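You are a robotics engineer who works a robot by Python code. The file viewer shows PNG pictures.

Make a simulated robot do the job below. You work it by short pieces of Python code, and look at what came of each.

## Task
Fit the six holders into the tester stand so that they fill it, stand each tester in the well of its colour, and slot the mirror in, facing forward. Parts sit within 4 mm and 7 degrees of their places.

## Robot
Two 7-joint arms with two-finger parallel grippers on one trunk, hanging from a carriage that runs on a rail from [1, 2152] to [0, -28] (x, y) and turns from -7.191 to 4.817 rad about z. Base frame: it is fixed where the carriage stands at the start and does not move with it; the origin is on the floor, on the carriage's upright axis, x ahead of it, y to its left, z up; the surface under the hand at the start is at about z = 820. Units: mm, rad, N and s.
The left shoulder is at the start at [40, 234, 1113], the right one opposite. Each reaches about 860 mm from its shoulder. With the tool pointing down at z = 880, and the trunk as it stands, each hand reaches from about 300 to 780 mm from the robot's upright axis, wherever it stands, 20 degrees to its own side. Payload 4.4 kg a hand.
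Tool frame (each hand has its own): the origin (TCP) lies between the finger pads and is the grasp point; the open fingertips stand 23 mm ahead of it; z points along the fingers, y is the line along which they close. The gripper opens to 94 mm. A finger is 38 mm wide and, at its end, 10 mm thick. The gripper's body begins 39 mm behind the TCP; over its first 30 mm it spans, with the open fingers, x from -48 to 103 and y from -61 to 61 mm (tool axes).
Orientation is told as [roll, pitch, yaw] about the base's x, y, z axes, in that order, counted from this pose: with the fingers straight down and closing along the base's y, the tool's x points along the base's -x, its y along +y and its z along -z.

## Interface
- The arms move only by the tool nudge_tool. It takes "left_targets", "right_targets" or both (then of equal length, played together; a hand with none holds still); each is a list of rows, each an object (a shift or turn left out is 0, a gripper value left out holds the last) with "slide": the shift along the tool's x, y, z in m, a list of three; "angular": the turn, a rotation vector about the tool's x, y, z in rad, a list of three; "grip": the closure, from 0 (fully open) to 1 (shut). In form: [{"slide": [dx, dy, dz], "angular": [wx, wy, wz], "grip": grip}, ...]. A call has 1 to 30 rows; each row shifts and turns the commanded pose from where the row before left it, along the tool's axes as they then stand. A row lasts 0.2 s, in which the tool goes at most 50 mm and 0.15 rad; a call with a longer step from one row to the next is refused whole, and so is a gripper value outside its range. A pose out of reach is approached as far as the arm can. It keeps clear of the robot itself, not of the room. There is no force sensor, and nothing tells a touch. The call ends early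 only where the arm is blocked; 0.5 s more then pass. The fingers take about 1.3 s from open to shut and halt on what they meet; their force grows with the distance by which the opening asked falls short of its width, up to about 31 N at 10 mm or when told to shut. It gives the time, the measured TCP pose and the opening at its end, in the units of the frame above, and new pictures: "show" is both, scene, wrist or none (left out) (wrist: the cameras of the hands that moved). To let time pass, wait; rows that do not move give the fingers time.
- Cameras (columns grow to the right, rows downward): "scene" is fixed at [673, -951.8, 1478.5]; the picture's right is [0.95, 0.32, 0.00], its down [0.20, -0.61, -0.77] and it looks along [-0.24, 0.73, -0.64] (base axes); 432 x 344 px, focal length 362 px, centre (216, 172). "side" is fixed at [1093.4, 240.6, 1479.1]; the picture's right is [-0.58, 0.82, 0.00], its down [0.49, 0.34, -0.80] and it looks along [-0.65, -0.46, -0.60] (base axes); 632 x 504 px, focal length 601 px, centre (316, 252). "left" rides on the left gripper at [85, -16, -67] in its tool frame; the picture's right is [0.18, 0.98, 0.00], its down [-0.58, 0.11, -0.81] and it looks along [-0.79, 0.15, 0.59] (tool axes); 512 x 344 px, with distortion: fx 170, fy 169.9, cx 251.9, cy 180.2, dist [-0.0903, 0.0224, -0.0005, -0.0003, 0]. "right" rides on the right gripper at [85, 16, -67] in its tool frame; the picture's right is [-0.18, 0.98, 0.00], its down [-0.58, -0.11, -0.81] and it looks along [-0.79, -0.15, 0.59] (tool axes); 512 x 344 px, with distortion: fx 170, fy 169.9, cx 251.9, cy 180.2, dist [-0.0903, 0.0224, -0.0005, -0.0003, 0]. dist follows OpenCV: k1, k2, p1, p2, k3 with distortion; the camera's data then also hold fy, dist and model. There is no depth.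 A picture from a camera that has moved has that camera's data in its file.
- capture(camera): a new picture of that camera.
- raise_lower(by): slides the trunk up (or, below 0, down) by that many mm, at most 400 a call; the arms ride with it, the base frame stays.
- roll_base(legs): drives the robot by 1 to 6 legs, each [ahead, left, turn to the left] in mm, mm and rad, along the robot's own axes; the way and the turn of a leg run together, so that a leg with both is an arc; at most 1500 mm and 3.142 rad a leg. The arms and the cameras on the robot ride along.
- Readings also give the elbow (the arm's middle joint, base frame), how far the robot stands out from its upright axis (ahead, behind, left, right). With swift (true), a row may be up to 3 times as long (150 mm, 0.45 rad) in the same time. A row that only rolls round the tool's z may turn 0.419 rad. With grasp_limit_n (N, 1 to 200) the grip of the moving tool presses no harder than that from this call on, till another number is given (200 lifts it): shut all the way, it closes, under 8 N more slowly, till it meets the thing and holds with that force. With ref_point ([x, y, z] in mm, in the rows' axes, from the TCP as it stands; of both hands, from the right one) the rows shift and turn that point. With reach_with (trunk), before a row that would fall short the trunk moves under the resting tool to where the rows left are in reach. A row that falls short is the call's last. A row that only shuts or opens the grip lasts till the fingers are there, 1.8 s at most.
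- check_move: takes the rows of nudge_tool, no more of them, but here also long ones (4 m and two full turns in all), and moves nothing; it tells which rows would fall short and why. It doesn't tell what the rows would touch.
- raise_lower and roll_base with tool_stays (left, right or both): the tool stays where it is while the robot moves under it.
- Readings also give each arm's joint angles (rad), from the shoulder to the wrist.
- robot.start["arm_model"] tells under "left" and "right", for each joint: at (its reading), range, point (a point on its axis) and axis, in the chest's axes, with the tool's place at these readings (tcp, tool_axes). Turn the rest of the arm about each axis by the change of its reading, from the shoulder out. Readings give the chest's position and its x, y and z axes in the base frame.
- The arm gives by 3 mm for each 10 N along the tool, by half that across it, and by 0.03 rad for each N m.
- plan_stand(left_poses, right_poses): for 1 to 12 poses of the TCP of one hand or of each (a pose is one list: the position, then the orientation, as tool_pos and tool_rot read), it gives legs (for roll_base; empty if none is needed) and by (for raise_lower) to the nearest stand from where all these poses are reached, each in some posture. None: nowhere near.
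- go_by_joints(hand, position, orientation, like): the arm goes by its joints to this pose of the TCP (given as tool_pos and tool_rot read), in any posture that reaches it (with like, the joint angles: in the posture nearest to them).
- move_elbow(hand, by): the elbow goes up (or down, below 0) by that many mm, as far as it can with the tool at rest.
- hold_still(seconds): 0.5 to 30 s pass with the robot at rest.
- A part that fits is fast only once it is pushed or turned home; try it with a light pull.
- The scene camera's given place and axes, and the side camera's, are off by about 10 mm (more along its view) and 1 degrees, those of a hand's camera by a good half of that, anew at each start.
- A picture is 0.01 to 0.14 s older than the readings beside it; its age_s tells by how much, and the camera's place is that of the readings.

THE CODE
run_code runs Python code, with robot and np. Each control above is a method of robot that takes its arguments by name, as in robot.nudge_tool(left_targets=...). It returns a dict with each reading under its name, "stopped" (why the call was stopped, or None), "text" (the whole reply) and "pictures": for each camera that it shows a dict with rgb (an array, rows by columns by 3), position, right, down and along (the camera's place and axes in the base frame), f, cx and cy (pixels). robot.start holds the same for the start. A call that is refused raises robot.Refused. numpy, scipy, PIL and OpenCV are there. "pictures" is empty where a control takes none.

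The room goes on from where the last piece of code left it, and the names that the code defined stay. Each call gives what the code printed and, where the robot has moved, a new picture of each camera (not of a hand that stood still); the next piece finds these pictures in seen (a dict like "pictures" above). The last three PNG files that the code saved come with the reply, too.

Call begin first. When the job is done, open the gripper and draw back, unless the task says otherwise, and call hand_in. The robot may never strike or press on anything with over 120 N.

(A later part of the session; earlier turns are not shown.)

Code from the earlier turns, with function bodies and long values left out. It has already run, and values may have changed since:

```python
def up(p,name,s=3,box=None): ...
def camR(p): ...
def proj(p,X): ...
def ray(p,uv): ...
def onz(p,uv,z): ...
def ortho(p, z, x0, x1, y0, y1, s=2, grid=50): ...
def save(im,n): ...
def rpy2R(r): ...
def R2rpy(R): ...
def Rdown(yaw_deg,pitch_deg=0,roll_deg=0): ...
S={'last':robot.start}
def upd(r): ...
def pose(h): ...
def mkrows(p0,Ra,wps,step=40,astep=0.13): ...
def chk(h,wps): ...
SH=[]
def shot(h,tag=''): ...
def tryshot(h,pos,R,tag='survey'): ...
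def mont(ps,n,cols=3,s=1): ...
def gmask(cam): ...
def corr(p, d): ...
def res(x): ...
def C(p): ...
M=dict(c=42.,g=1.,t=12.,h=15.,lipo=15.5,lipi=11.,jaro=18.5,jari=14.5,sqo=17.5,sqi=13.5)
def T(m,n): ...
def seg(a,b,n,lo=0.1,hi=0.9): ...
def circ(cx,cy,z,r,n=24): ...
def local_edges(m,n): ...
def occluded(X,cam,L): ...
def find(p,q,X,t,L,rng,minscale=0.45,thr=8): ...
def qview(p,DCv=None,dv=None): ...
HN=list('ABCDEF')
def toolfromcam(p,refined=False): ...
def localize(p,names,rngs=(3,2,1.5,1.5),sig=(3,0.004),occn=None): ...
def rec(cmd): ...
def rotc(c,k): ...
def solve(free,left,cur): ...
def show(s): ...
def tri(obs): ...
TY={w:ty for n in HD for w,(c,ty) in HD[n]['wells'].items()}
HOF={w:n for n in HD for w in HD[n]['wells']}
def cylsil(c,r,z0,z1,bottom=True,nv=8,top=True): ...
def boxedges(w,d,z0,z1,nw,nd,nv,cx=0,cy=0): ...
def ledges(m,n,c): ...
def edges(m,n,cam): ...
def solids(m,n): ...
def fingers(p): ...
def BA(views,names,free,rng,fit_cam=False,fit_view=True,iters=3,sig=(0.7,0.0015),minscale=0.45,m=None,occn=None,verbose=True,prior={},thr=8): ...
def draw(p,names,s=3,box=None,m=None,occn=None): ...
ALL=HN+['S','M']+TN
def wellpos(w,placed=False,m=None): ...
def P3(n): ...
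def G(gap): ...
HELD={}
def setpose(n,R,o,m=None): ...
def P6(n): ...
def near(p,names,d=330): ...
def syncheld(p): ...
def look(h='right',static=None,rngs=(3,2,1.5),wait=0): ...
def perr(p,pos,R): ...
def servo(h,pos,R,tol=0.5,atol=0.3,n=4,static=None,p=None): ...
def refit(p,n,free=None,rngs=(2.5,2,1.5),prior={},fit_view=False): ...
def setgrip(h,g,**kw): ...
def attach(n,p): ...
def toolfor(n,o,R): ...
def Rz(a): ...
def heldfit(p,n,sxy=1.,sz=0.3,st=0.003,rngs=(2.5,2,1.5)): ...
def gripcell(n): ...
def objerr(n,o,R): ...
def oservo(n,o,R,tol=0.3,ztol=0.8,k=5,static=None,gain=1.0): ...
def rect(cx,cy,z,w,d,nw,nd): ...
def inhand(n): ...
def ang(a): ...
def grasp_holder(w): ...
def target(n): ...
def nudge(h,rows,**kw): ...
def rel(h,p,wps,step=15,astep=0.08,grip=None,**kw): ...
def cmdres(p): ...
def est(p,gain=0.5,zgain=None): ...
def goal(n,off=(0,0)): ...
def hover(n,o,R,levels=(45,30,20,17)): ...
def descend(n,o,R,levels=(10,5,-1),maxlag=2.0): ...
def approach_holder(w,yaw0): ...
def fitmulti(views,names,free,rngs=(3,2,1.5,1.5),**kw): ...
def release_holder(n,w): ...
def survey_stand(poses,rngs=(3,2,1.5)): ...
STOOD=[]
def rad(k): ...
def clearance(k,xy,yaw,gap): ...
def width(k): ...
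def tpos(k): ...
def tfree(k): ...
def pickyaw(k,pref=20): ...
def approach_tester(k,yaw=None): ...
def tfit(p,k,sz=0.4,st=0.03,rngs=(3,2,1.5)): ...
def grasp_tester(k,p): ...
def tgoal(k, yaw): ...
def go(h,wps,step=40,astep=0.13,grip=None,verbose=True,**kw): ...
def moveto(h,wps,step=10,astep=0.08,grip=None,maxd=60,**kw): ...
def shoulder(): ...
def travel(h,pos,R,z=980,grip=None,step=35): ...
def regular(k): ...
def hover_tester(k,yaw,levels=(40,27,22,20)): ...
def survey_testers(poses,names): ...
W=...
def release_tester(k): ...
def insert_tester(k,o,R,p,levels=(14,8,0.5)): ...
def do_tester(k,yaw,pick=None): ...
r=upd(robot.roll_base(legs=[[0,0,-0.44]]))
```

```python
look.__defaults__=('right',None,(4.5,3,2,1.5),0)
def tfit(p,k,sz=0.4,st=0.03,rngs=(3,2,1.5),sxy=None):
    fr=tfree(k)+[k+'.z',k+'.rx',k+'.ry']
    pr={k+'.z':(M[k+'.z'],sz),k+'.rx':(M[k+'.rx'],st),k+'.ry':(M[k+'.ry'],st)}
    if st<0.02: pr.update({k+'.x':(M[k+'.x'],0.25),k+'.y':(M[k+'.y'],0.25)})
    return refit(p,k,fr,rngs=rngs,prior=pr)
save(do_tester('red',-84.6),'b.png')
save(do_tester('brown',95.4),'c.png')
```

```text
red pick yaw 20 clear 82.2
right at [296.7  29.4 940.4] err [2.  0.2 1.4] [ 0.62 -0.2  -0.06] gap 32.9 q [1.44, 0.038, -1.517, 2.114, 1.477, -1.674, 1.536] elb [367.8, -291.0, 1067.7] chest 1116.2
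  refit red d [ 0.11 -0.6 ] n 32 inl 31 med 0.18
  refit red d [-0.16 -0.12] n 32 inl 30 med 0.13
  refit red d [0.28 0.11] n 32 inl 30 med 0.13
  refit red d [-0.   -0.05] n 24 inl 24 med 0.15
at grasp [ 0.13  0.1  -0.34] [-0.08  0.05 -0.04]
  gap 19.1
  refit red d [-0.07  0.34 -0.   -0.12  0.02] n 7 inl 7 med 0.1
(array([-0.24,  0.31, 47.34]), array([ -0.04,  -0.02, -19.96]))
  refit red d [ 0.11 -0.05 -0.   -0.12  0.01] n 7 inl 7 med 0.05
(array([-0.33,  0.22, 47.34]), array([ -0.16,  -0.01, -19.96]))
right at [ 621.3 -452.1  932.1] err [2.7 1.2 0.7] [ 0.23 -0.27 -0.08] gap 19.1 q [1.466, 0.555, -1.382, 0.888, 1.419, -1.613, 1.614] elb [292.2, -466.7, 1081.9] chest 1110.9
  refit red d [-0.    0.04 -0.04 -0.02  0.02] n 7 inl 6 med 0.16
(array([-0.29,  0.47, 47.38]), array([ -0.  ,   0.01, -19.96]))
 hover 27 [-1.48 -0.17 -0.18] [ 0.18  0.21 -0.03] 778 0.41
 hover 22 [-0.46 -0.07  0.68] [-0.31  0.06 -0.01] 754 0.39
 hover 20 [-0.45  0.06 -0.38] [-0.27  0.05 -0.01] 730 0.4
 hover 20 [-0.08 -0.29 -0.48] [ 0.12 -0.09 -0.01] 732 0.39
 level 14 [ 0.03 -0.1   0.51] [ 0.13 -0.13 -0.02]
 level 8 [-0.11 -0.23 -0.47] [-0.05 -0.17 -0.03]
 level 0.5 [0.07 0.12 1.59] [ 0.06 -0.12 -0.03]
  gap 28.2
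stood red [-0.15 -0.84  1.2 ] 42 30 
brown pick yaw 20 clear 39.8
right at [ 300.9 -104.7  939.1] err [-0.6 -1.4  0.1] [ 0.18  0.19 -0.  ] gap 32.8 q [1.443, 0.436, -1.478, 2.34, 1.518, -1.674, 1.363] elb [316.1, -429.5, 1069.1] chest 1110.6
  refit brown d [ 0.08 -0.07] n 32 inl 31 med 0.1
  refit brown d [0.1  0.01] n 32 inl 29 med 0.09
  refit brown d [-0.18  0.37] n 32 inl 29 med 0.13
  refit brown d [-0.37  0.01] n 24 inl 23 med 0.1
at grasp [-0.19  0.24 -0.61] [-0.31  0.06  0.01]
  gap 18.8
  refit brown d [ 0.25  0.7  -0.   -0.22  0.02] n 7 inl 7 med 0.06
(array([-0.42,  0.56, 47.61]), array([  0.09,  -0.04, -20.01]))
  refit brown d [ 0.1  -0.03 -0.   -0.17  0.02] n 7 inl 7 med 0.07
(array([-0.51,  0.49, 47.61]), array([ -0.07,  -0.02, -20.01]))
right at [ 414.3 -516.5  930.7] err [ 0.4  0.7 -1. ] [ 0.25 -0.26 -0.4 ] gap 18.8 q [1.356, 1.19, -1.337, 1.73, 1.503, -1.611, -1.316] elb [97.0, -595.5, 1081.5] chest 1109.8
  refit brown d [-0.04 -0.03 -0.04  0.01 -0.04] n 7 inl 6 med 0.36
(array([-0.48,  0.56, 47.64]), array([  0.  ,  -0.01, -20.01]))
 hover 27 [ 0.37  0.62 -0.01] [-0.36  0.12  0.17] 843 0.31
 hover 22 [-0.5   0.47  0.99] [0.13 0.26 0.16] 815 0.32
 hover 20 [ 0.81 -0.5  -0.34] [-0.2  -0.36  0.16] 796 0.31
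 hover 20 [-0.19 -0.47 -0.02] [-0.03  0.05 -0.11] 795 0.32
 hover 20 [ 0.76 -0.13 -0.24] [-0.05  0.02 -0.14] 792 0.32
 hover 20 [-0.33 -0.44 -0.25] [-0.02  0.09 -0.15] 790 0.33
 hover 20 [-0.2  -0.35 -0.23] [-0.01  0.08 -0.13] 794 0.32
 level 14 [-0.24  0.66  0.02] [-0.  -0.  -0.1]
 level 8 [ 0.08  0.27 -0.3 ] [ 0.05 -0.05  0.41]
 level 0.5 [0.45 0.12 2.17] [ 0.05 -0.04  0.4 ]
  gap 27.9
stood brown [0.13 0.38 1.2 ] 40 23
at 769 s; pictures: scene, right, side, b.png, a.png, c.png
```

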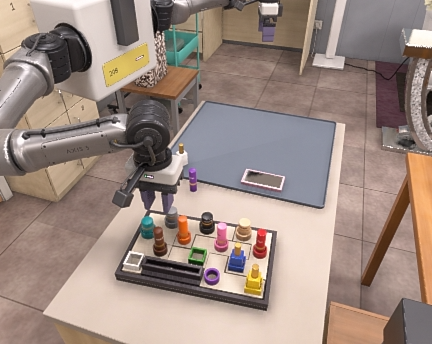

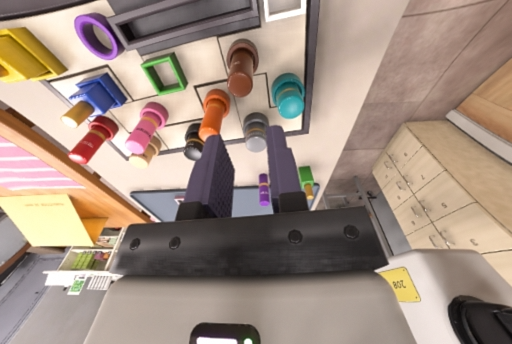

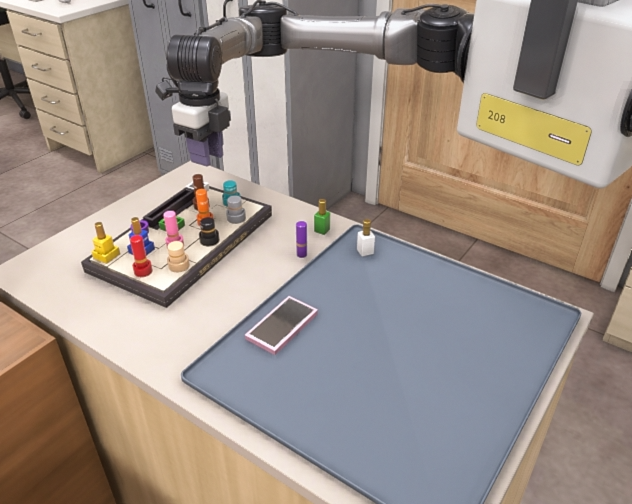

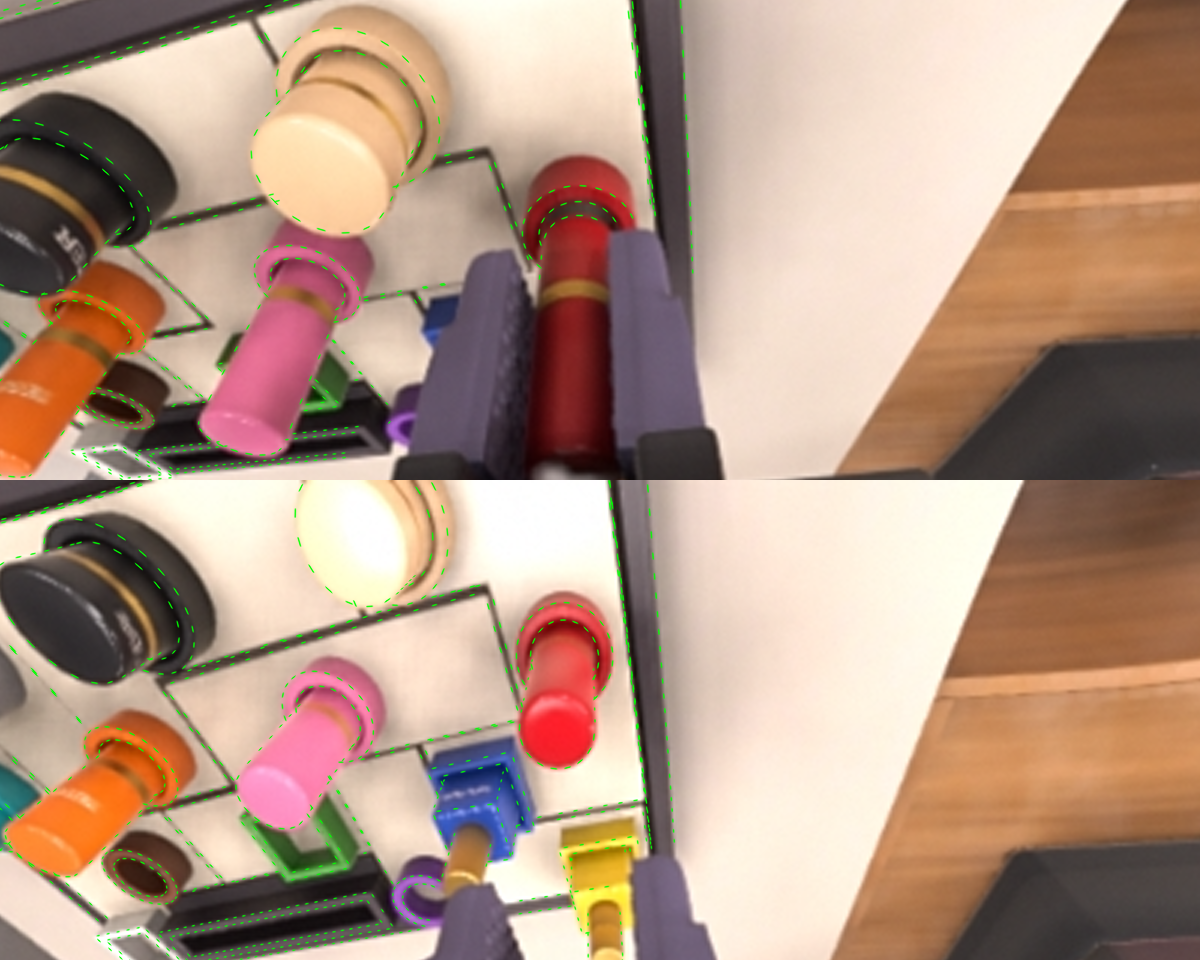

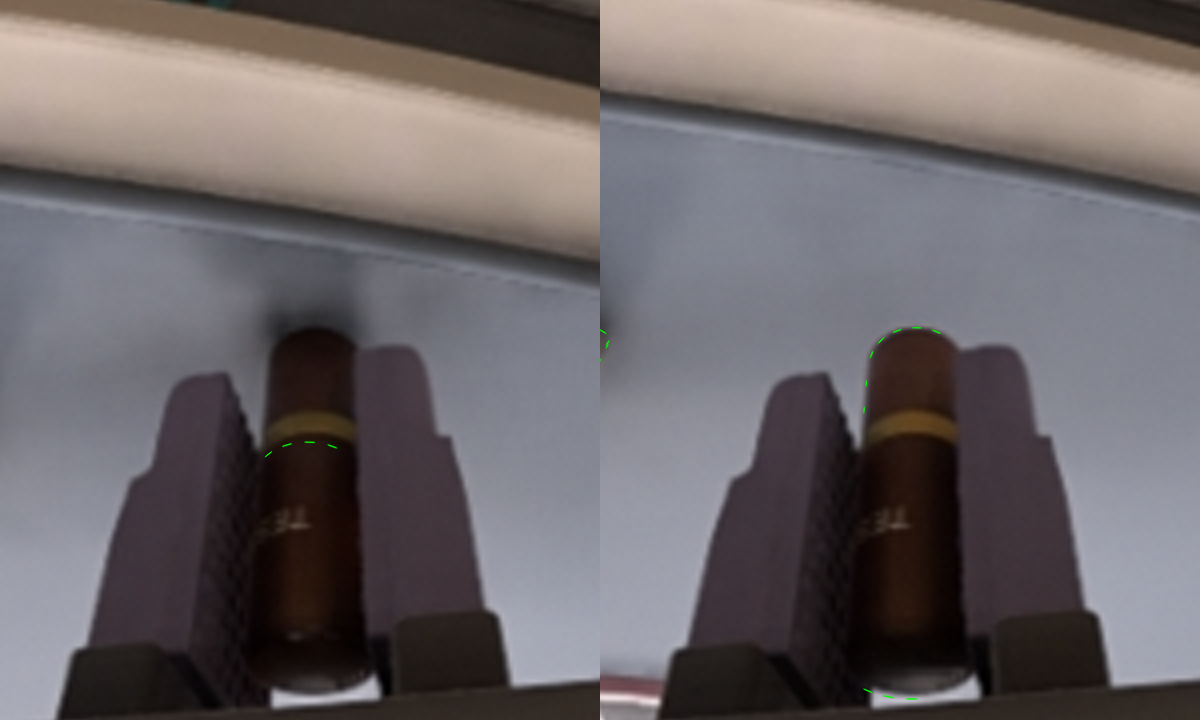

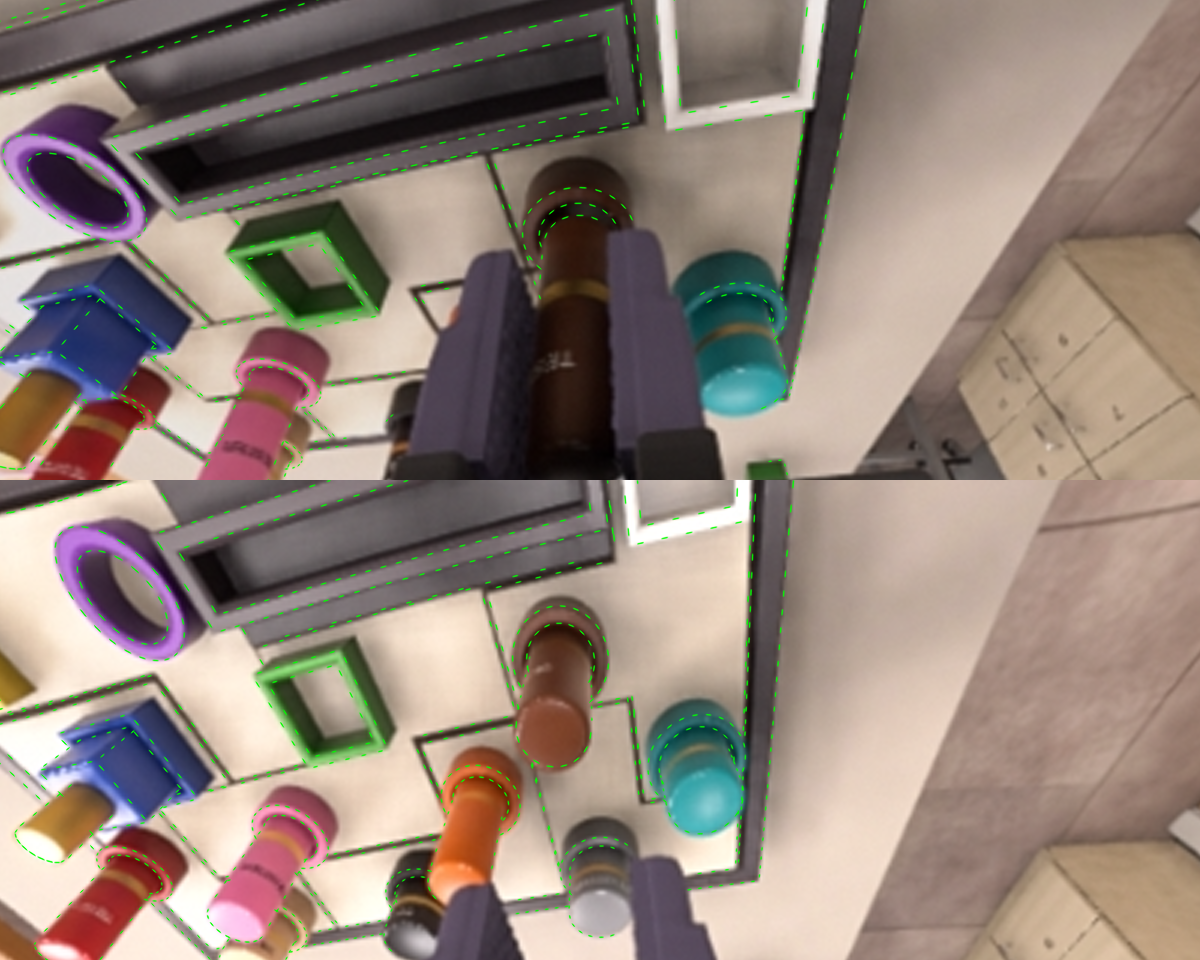

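```python
save(do_tester('white',5.4),'b.png')
save(do_tester('green',95.4),'c.png')
```

```text
white pick yaw 55.9 clear 58.7
right at [ 329.4 -191.1  939.5] err [0.  0.6 0.5] [0.22 0.33 0.04] gap 37.1 q [1.391, 0.702, -1.405, 2.33, 1.51, -1.698, 0.452] elb [250.4, -507.7, 1061.7] chest 1109.8
  refit white d [0.38 0.05 0.4 ] n 56 inl 46 med 0.17
  refit white d [-0.41  0.05 -1.14] n 59 inl 35 med 0.36
  refit white d [ 0.71  0.46 -4.61] n 58 inl 34 med 0.43
  refit white d [ 0.18 -0.49  4.22] n 46 inl 25 med 0.46
at grasp [-0.4  -0.29  0.68] [ 0.19  0.26 -4.24]
  gap 22.7
  refit white d [-0.51 -0.43 -4.26  0.01 -0.58  0.17] n 19 inl 15 med 0.1
(array([ 1.07,  0.14, 43.31]), array([-0.56,  0.55, -0.02]))
  refit white d [-0.16  0.01 -0.62  0.04 -0.14  0.29] n 18 inl 16 med 0.18
(array([ 1.16,  0.27, 43.26]), array([-0.43,  0.84, -0.64]))
right at [ 377.3 -561.9  928. ] err [0.7 0.3 0.7] [-0.05 -0.11  0.06] gap 22.7 q [1.34, 1.316, -1.353, 1.747, 1.511, -1.567, 0.14] elb [50.4, -611.0, 1086.1] chest 1110.9
  refit white d [-0.03  0.02  0.79 -0.02 -0.09 -0.07] n 18 inl 13 med 0.25
(array([ 1.19,  0.49, 43.28]), array([0.  , 0.37, 0.  ]))
 hover 27 [-1.59  0.04 -0.5 ] [ 0.09 -0.18  0.15] 389 0.38
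 hover 22 [-0.46  0.51 -0.06] [-0.01 -0.16  0.14] 382 0.39
 hover 20 [-0.06 -0.45 -0.4 ] [-0.03  0.11 -0.09] 354 0.4
 level 14 [-0.22 -0.48  0.46] [-0.11  0.12 -0.15]
 level 8 [-0.44  0.2   0.07] [ 0.03  0.07 -0.14]
 level 0.5 [-0.27  0.49  1.27] [-0.02  0.27 -0.18]
  gap 32.3
stood white [0.27 0.42 1.2 ] 85 58 1.7
green pick yaw 6.7 clear 53.8
right at [ 314.3 -297.3  933. ] err [-0.8 -0.1 -2. ] [-0.13  0.16  0.16] gap 37.3 q [1.318, 1.031, -1.346, 2.367, 1.491, -1.672, 1.011] elb [151.9, -575.9, 1064.9] chest 1115.2
  refit green d [-0.19  0.31 -1.87] n 56 inl 46 med 0.31
  refit green d [ 0.33 -0.37 -0.83] n 58 inl 41 med 0.26
  refit green d [-0.05  0.25  0.44] n 57 inl 46 med 0.23
  refit green d [ 0.31 -1.62 -2.47] n 40 inl 15 med 0.72
at grasp [-1.19 -1.    1.08] [-0.09  0.12  2.23]
  refit green d [ 0.33 -0.63  2.87] n 47 inl 38 med 0.22
at grasp [ 0.12 -0.82 -0.13] [ 0.12 -0.24 -2.68]
  gap 23.3
  refit green d [-0.05  0.06 -2.93 -0.02 -0.01 -0.02] n 18 inl 16 med 0.13
(array([ 0.16,  0.8 , 44.15]), array([-0.12,  0.23, -0.24]))
  refit green d [ 0.01 -0.15 -0.6  -0.02 -0.11 -0.06] n 18 inl 16 med 0.18
(array([ 0.15,  0.65, 44.17]), array([-0.24,  0.17, -0.85]))
right at [ 497.9 -507.5  929.1] err [-0.3  1.1  0.8] [-0.06 -0.06 -0.1 ] gap 23.3 q [1.361, 0.955, -1.312, 1.433, 1.44, -1.641, -1.398] elb [176.1, -565.4, 1072.1] chest 1115.1
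  refit green d [-0.05  0.03 -3.45  0.06 -0.27 -0.22] n 22 inl 16 med 0.3
(array([ 0.12,  0.6 , 44.11]), array([0.  , 0.28, 0.  ]))
 hover 27 [-0.05 -0.23 -0.13] [ 0.11  0.03 -0.13] 769 0.41
 hover 22 [-0.06 -0.2   0.75] [ 0.04  0.04 -0.11] 751 0.42
 hover 20 [-0.05 -0.28  0.07] [ 0.08  0.03 -0.15] 739 0.44
 level 14 [-0.1  -0.39 -0.29] [ 0.05  0.03 -0.12]
 level 8 [-0.12 -0.56 -0.14] [-0.17 -0.08  0.12]
 level 0.5 [ 0.51 -0.75  2.95] [-0.11 -0.01  0.16]
  gap 32.2
stood green [0.24 0.34 1.2 ] 87 52 -1.8
at 830 s; pictures: scene, right, side, b.png, a.png, c.png
```

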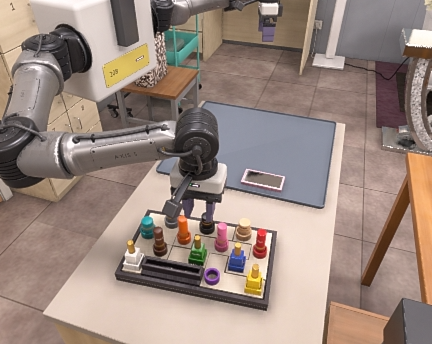

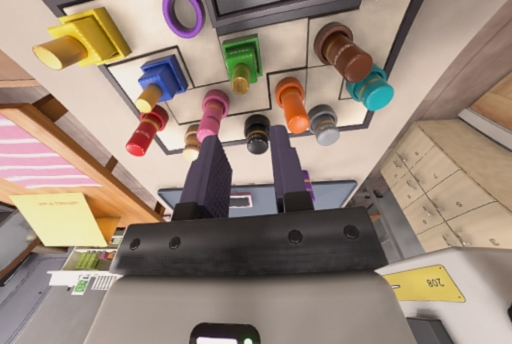

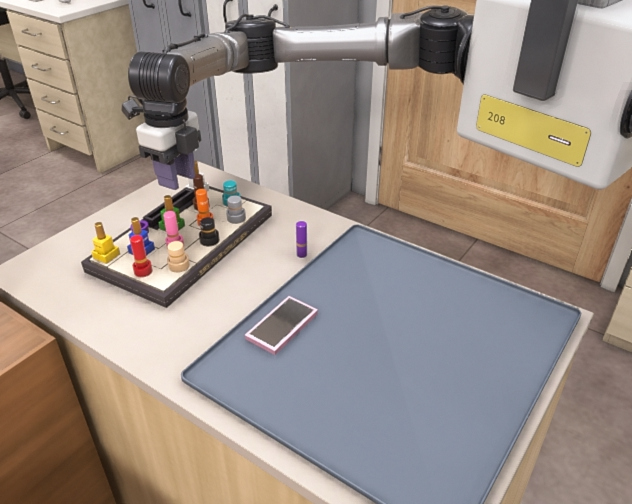

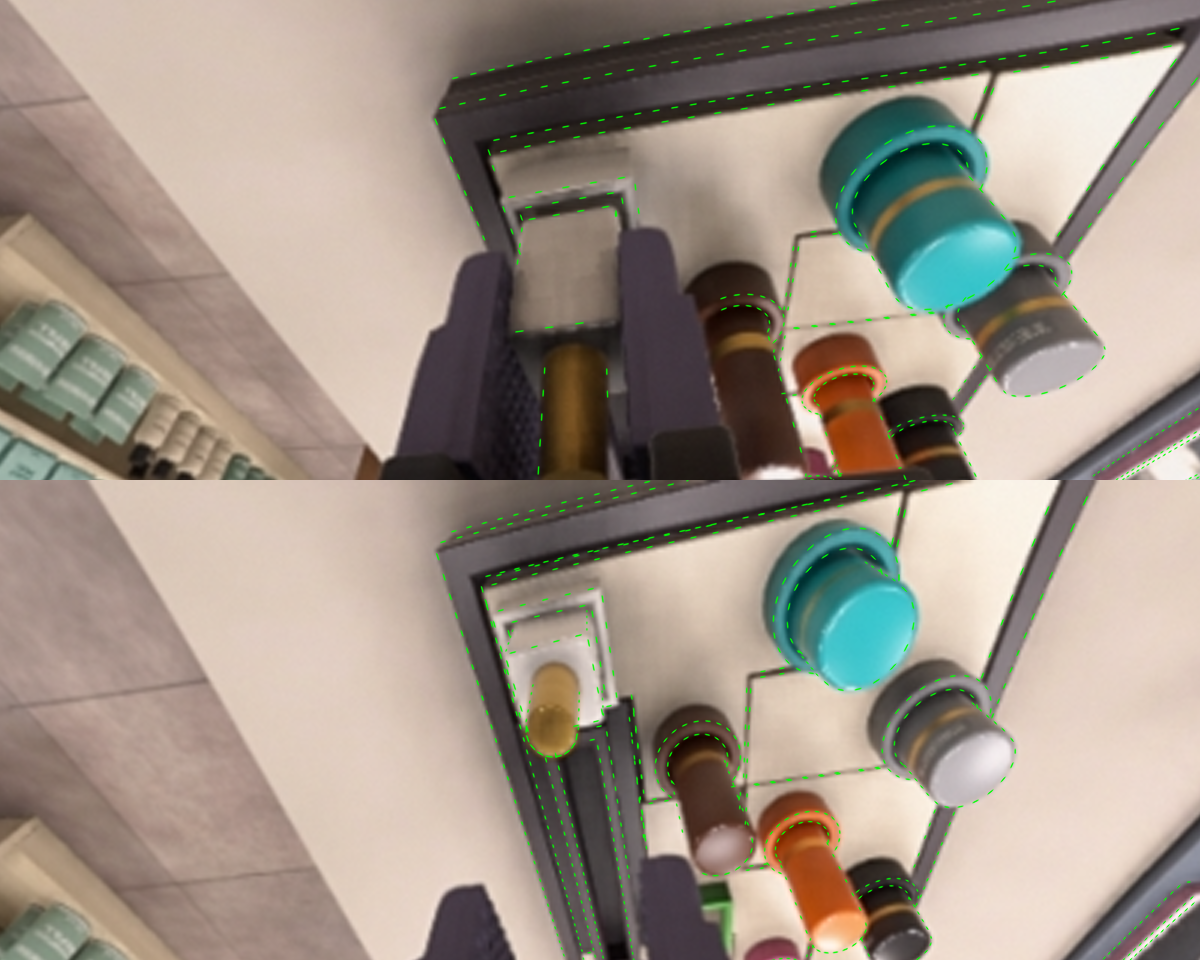

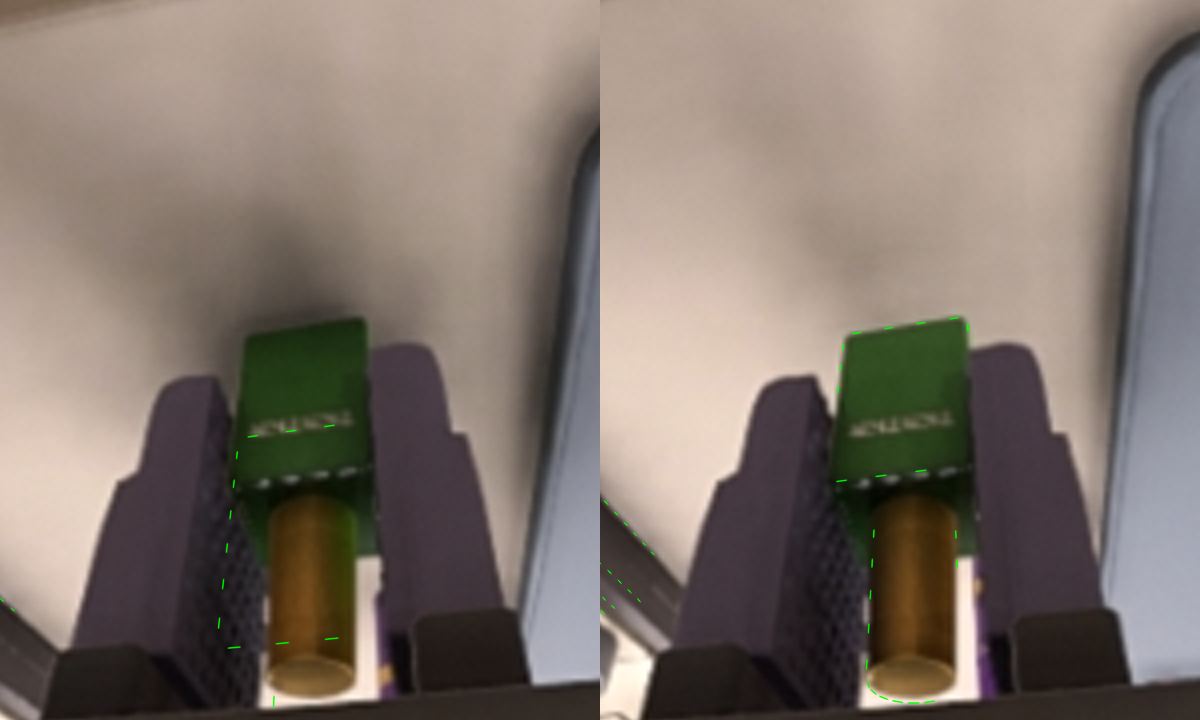

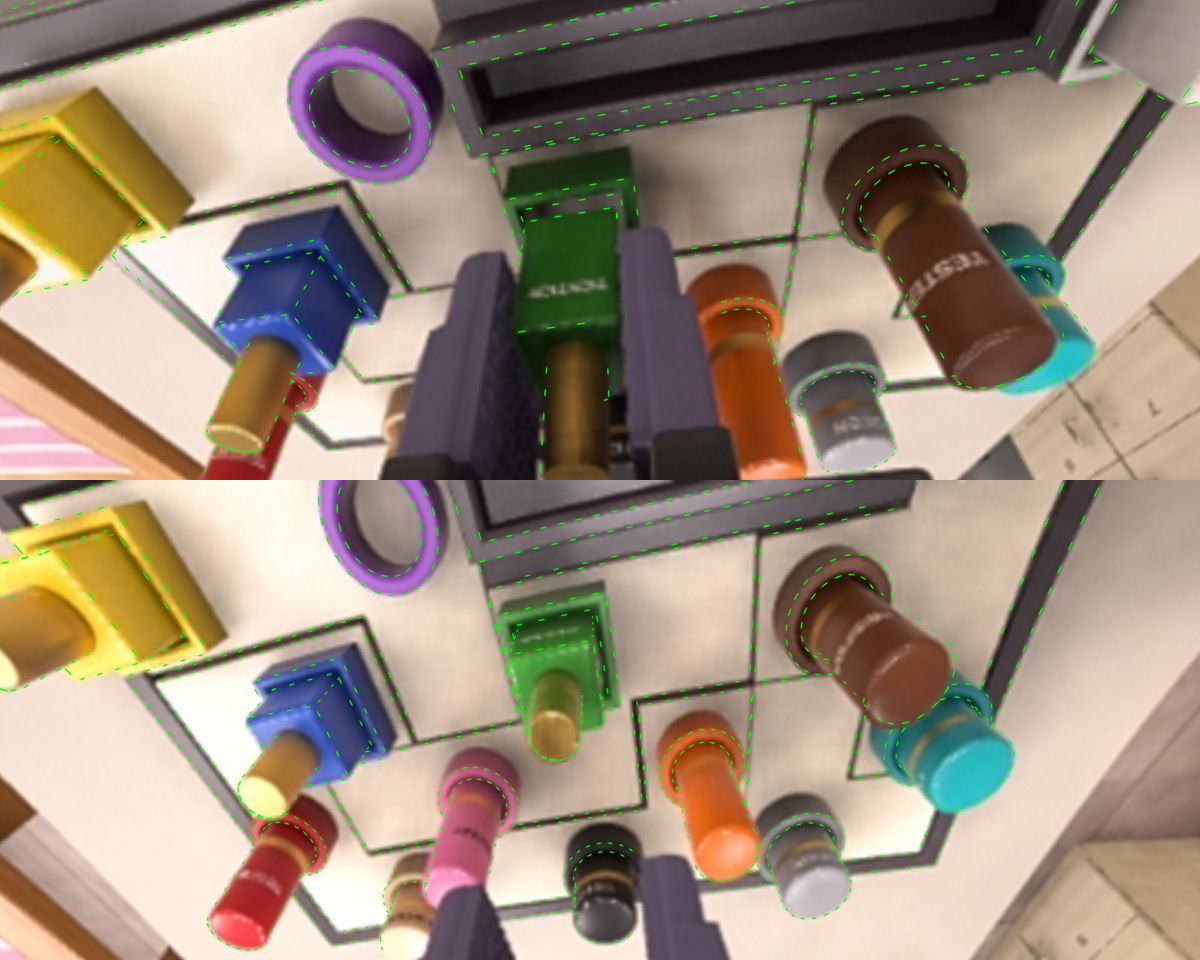

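```python
save(do_tester('purple',5.4),'c.png')
def survey_testers(poses,names):
    W=[]
    for pos,R in poses:
        travel('right',np.array(pos),R,z=max(pos[2],975)); W.append(look(static=['S']+HN,wait=0.5))
    W.append(shot('side')); SH.pop()
    for k in names:
        M[k+'.x'],M[k+'.y'],M[k+'.z']=wellpos(k)+[0,0,1.5]; M[k+'.rx']=M[k+'.ry']=0.
        if TY[k]=='sq': M[k+'.a']=M[HOF[k]+'.a']
    for rng in(3,2,1.5): BA(W,names,sum([tfree(k)+[k+'.z'] for k in names],[]),rng,fit_view=False,occn=ALL)
    for k in names: print(k,(tpos(k)-wellpos(k)).round(2),round(np.degrees(M[k+'.a']-M[HOF[k]+'.a']),1) if TY[k]=='sq' else '')
    return W
W=survey_testers([([560,-500,975],Rdown(5,10)),([560,-470,975],Rdown(95,15)),([450,-490,975],Rdown(95,15)),([430,-520,975],Rdown(170,10)),([450,-540,975],Rdown(-85,15)),([550,-520,975],Rdown(-85,15)),([450,-520,975],Rdown(5,15))],STOOD)
save(np.vstack([draw(p,STOOD+HN+['S'],s=3,box=(56,0,456,150),occn=ALL) for p in (W[2],W[4],W[6])]),'a.png')
```

```text
purple pick yaw 20 clear 95.0
right at [ 398.8 -284.5  934.6] err [ 0.2 -0.9 -0.4] [-0.05 -0.2   0.11] gap 33.3 q [1.349, 0.86, -1.346, 2.098, 1.471, -1.689, 0.681] elb [203.3, -547.1, 1058.2] chest 1111.1
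  refit purple d [ 0.35 -0.08] n 32 inl 32 med 0.09
  refit purple d [-0.14 -0.03] n 32 inl 31 med 0.1
  refit purple d [-0.09  0.5 ] n 32 inl 29 med 0.12
  refit purple d [-0.11 -0.16] n 24 inl 22 med 0.14
at grasp [-0.3  -0.63  0.29] [-0.01 -0.15 -0.06]
  gap 18.9
  refit purple d [ 0.01 -0.02 -0.   -0.58  0.02] n 10 inl 9 med 0.17
(array([ 0.41,  0.66, 46.71]), array([ -0.57,   0.17, -19.94]))
  refit purple d [ 0.13 -0.12 -0.   -0.06  0.02] n 9 inl 9 med 0.06
(array([ 0.33,  0.51, 46.72]), array([ -0.63,   0.2 , -19.94]))
right at [ 542.3 -547.5  932.2] err [-0.4 -0.5  1.4] [ 0.1   0.18 -0.07] gap 18.9 q [1.433, 0.838, -1.353, 1.11, 1.438, -1.63, -0.019] elb [216.3, -541.3, 1078.5] chest 1108.2
  refit purple d [-0.03 -0.01 -0.03  0.02 -0.02] n 7 inl 5 med 0.14
(array([ 0.36,  0.54, 46.74]), array([ -0.06,   0.17, -19.94]))
 hover 27 [ 0.39  0.18 -0.45] [ 0.29 -0.39 -0.06] 438 0.35
 hover 22 [ 0.03 -0.03  0.05] [ 0.1   0.04 -0.13] 420 0.38
 hover 20 [-0.09  0.01  0.02] [ 0.07  0.11 -0.15] 414 0.35
 level 14 [ 0.22 -0.11 -0.27] [-0.33 -0.07  0.32]
 level 8 [ 0.15  0.11 -0.83] [0.06 0.13 0.37]
 level 0.5 [ 1.12 -0.03  1.88] [0.14 0.09 0.28]
  gap 28.2
stood purple [0.71 0.37 1.2 ] 40 28 
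right at [ 559.7 -499.9  974.7] err [-0.3  0.1 -0.3] [-0.06  0.02 -0.23] gap 28.2 q [1.538, 0.679, -1.395, 0.984, 1.468, -1.859, 0.028] elb [261.5, -499.4, 1101.7] chest 1105.6
right at [ 558.5 -469.8  975.1] err [-1.5  0.2  0.1] [-0.03  0.16 -0.11] gap 28.2 q [1.55, 0.752, -1.478, 1.326, 1.285, -1.719, -1.297] elb [245.8, -521.0, 1110.9] chest 1112.4
right at [ 448.9 -490.5  974.3] err [-1.1 -0.5 -0.7] [-0.1  -0.29  0.13] gap 28.2 q [1.524, 1.056, -1.456, 1.759, 1.314, -1.751, -1.175] elb [146.7, -580.7, 1107.4] chest 1111.9
right at [ 429.  -521.2  976.1] err [-1.  -1.2  1.1] [ 0.21  0.23 -0.15] gap 28.2 q [1.449, 1.22, -1.351, 1.77, 1.466, -1.536, -2.606] elb [85.0, -602.2, 1100.1] chest 1111.9
right at [ 451.3 -538.8  974.6] err [ 1.3  1.2 -0.4] [-0.08 -0.23  0.26] gap 28.2 q [1.398, 1.1, -1.278, 1.422, 1.733, -1.684, 1.63] elb [129.4, -590.4, 1092.3] chest 1118.6
right at [ 550.1 -518.3  974.2] err [ 0.1  1.7 -0.8] [-0.23  0.09 -0.17] gap 28.2 q [1.436, 0.787, -1.243, 1.002, 1.627, -1.733, 1.525] elb [230.1, -530.8, 1089.6] chest 1118.6
right at [ 450.3 -520.6  974.8] err [ 0.3 -0.6 -0.2] [-0.35  0.15  0.25] gap 28.2 q [1.529, 0.986, -1.461, 1.438, 1.581, -1.904, 0.183] elb [169.2, -572.8, 1107.4] chest 1113.9
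n 2016 med 0.382
n 2005 med 0.316
n 1987 med 0.303
grey [0.54 0.05 1.36] 
tan [-0.44 -0.56  2.09] 
teal [0.57 0.27 0.63] 
black [0.43 0.26 1.03] 
yellow [ 0.6  -0.22  1.46] 0.2
blue [-0.57 -1.08  1.51] 0.1
orange [ 0.14 -0.8   1.58] 
pink [ 0.47 -0.66  1.24] 
red [-0.56 -0.97  1.24] 
brown [0.74 0.68 1.14] 
white [0.21 0.56 1.54] -1.0
green [0.44 0.21 2.03] 0.3
purple [1.71 0.2  0.77]
at 892 s; pictures: scene, right, side, c.png, a.png
```

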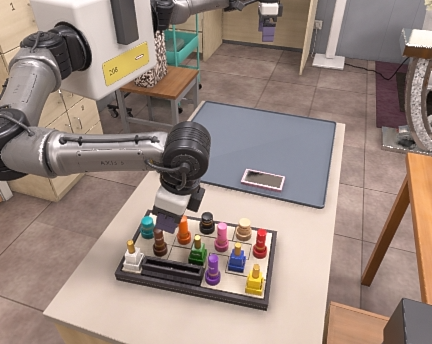

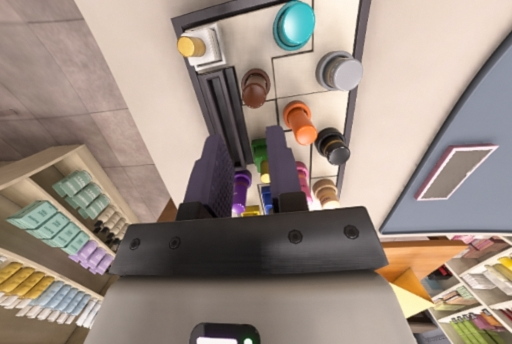

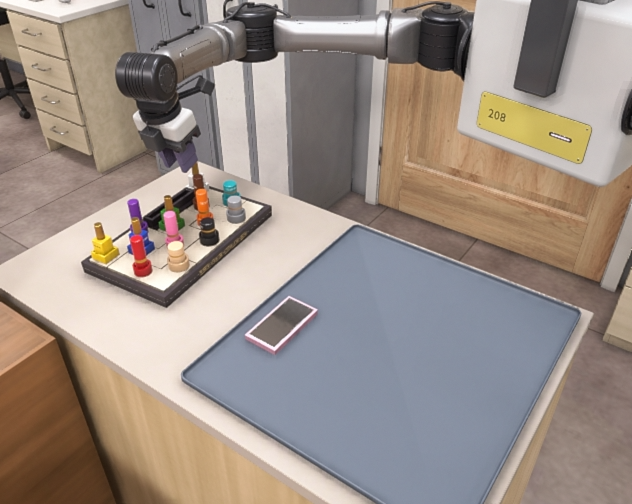

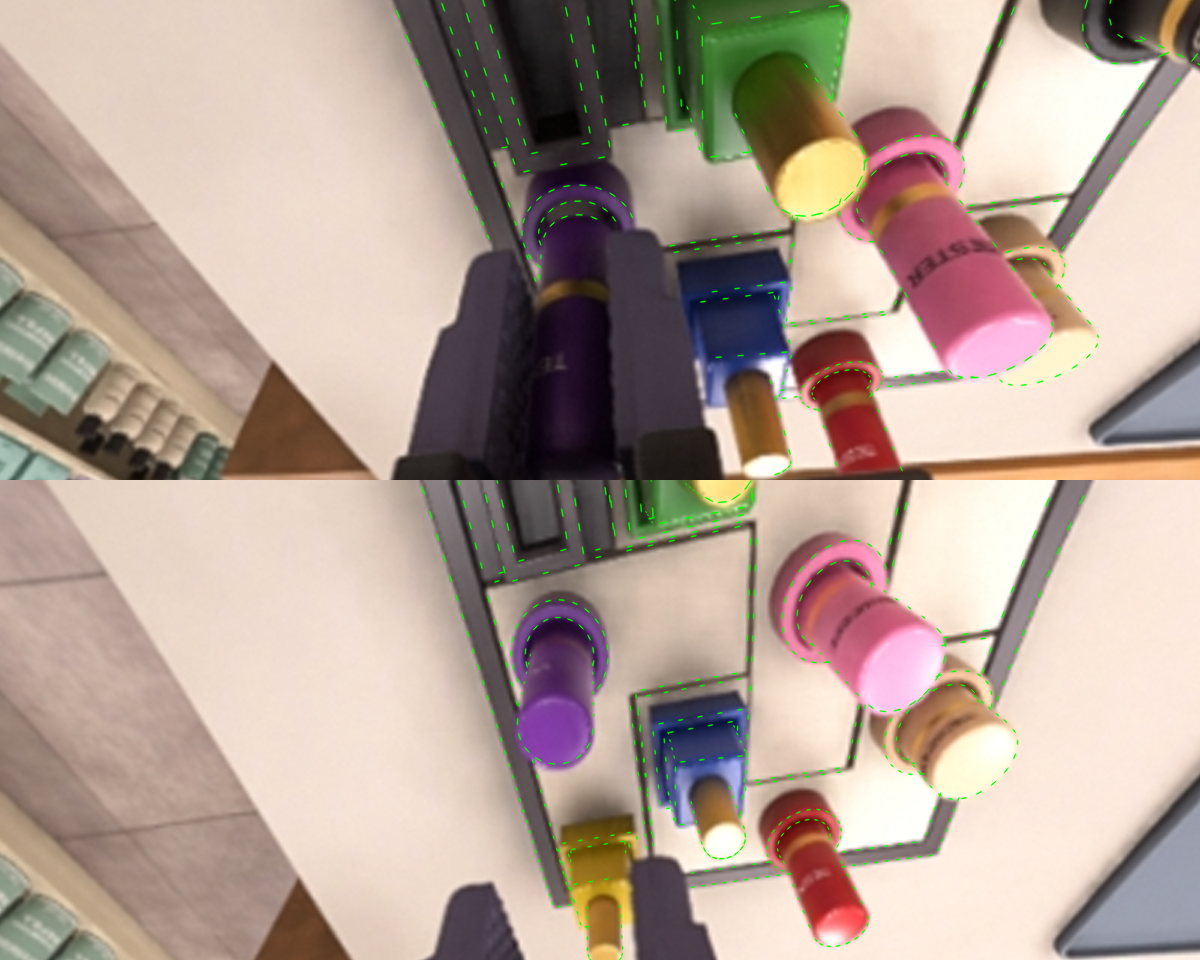

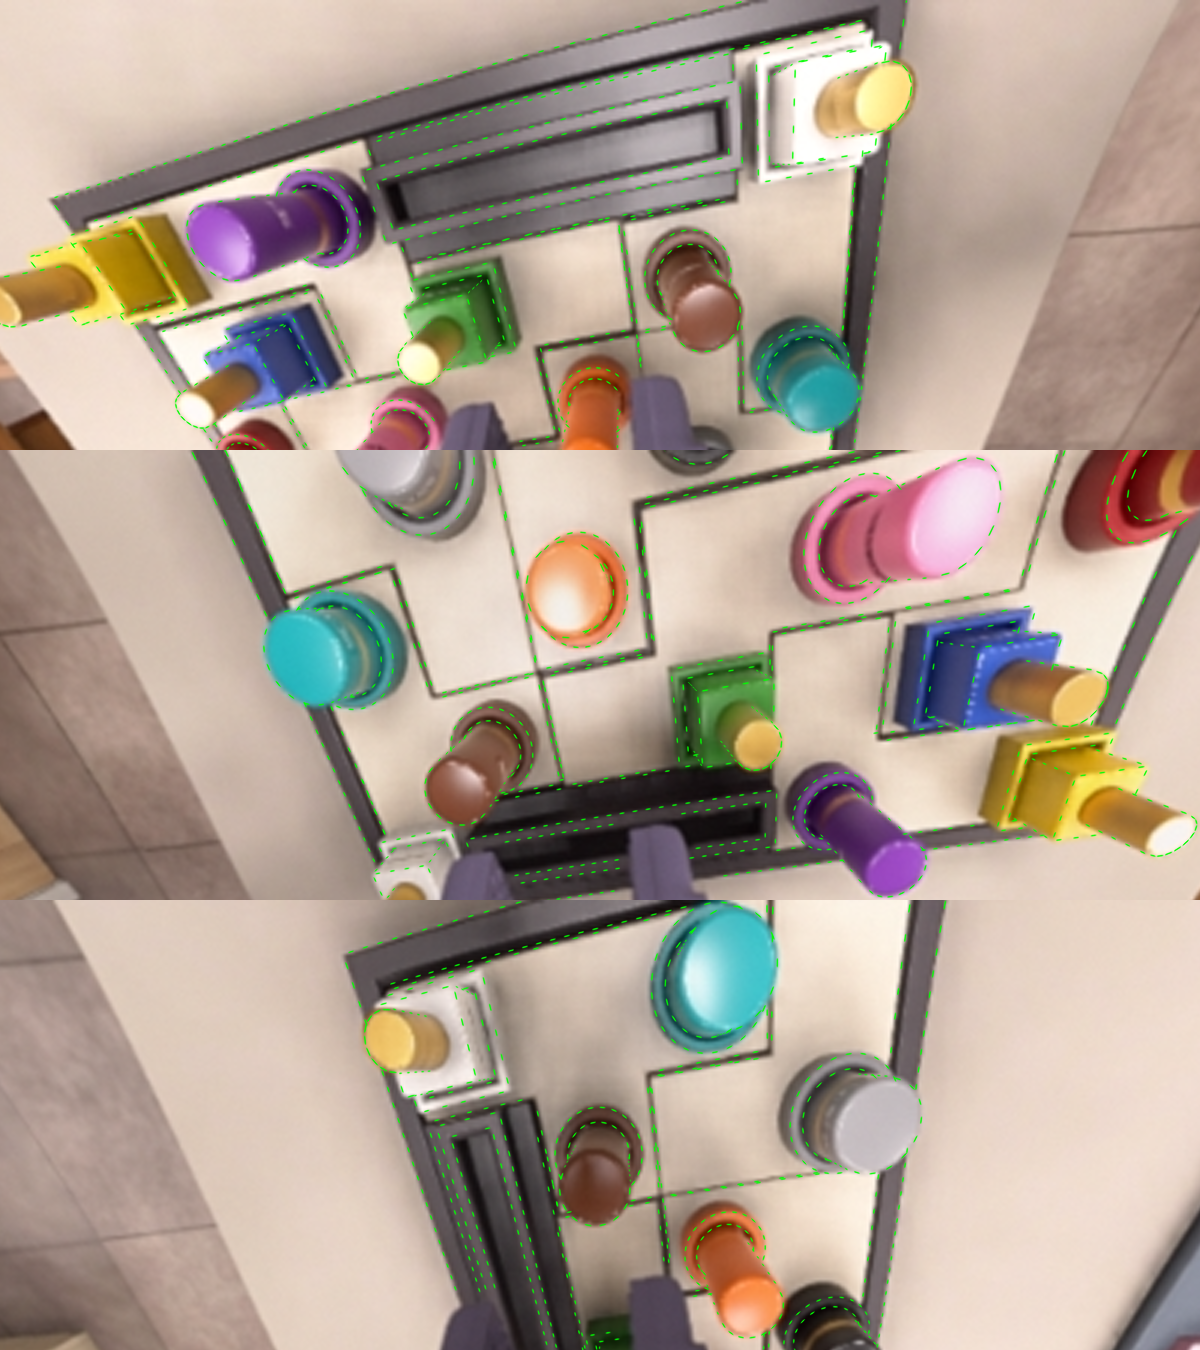

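```python
_led=ledges if '_led' not in globals() else _led
def ledges(m,n,c):
    if n!='M': return _led(m,n,c)
    E=boxedges(m['Mw'],m['Md'],-m['Mt'],0,10,10,4)+rect(0,0,0,m['Mw']-m['Mf'],m['Md']-m['Mf'],6,6)
    return np.vstack([e[0] for e in E]),np.vstack([e[1] for e in E])
go('right',[([470,-440,1010],Rdown(5))])
mc=np.array([M['M.x'],M['M.y'],M['M.z']]); print(mc,M['M.a'],M['Mt'])
gl=mc+[-37,0,0]
HC=np.array([500.,-90,905]); s45=np.sqrt(.5)
RL=Rdown(0,0,-45); RR=Rdown(0,0,45); print(RL[:,2],RR[:,2])
nv=-RL[:,2]; vv=-RR[:,2]
pL=HC+[-37,0,0]+19*nv; pR=HC+[7,0,0]+30*vv
chk('left',[([500,50,1000],Rdown(0)),([gl[0],gl[1],960],Rdown(0)),([gl[0],gl[1],848],Rdown(0)),([gl[0],gl[1],920],Rdown(0)),(pL,RL)])
chk('right',[(pR+80*vv,RR),(pR,RR)])
```

```text
right at [ 471.2 -438.6 1010. ] err [1.2 1.4 0. ] [-0.17 -0.01 -0.07] gap 28.2 q [1.536, 0.97, -1.374, 1.667, 1.566, -1.74, 0.422] elb [177.4, -567.9, 1117.9] chest 1117.8
[ 568.95599535 -196.74022943  833.36128026] -0.0010321795577832133 9.997580952210697
[ 0.         -0.70710678 -0.70710678] [ 0.          0.70710678 -0.70710678]
every row is in reach
every row is in reach
at 893 s; pictures: scene, right, side
```

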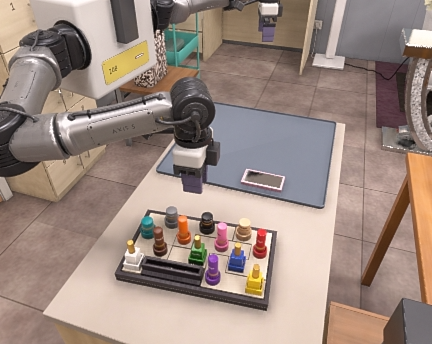

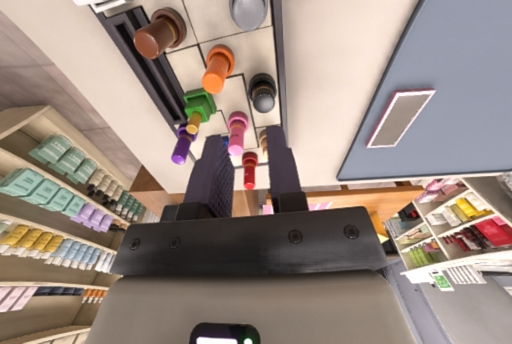

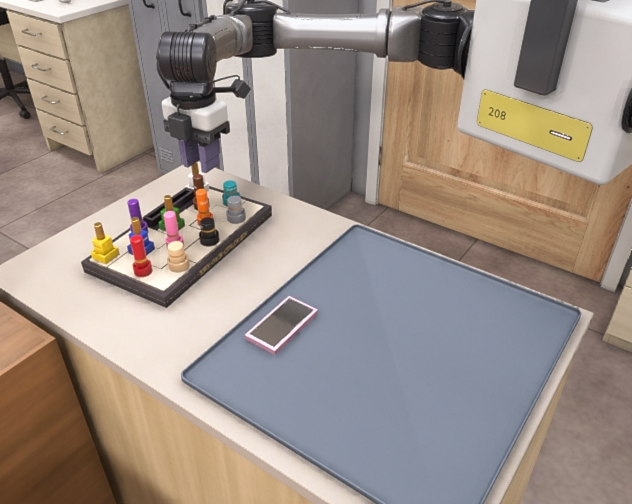

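```python
go('left',[([500,50,1000],Rdown(0)),([gl[0],gl[1],960],Rdown(0))],grip=G(68))
go('left',[([gl[0],gl[1],910],Rdown(0))],step=20)
for i,z in enumerate((880,862,None)):
    p=look('left',static=['M'],wait=0.5); est(p,1 if i==0 else 0.7)
    print(p['fit']['n'],p['fit']['med'],(p['pose'][0]-p['tp']).round(1),p['pose'][0].round(1))
    if z: moveto('left',[([gl[0],gl[1],z],Rdown(0))])
save(draw(p,['M'],s=4,box=(100,20,400,220)),'a.png')
```

```text
left at [ 530.9 -196.2  959.4] err [-1.1  0.5 -0.6] [ 0.34  0.29 -0.  ] gap 68.2 q [1.47, -0.026, -1.405, 1.187, 1.417, -1.695, 1.382] elb [440.1, 111.9, 1085.2] chest 1120.4
left at [ 532.2 -196.7  909.9] err [ 0.2  0.  -0.1] [-0.23 -0.23  0.17] gap 68.2 q [1.405, -0.023, -1.435, 1.183, 1.361, -1.632, 1.374] elb [438.1, 116.6, 1054.1] chest 1113.8
110 0.16325099604283055 [0.4 0.6 0.5] [ 531.9 -196.6  910.7]
108 0.23311074454601233 [-0.4  0.1  0.3] [ 532.3 -196.6  879.3]
79 0.2196998057239071 [-1.1  0.5  0.7] [ 532.1 -196.4  862.4]
at 901 s; pictures: scene, left, side, a.png
```

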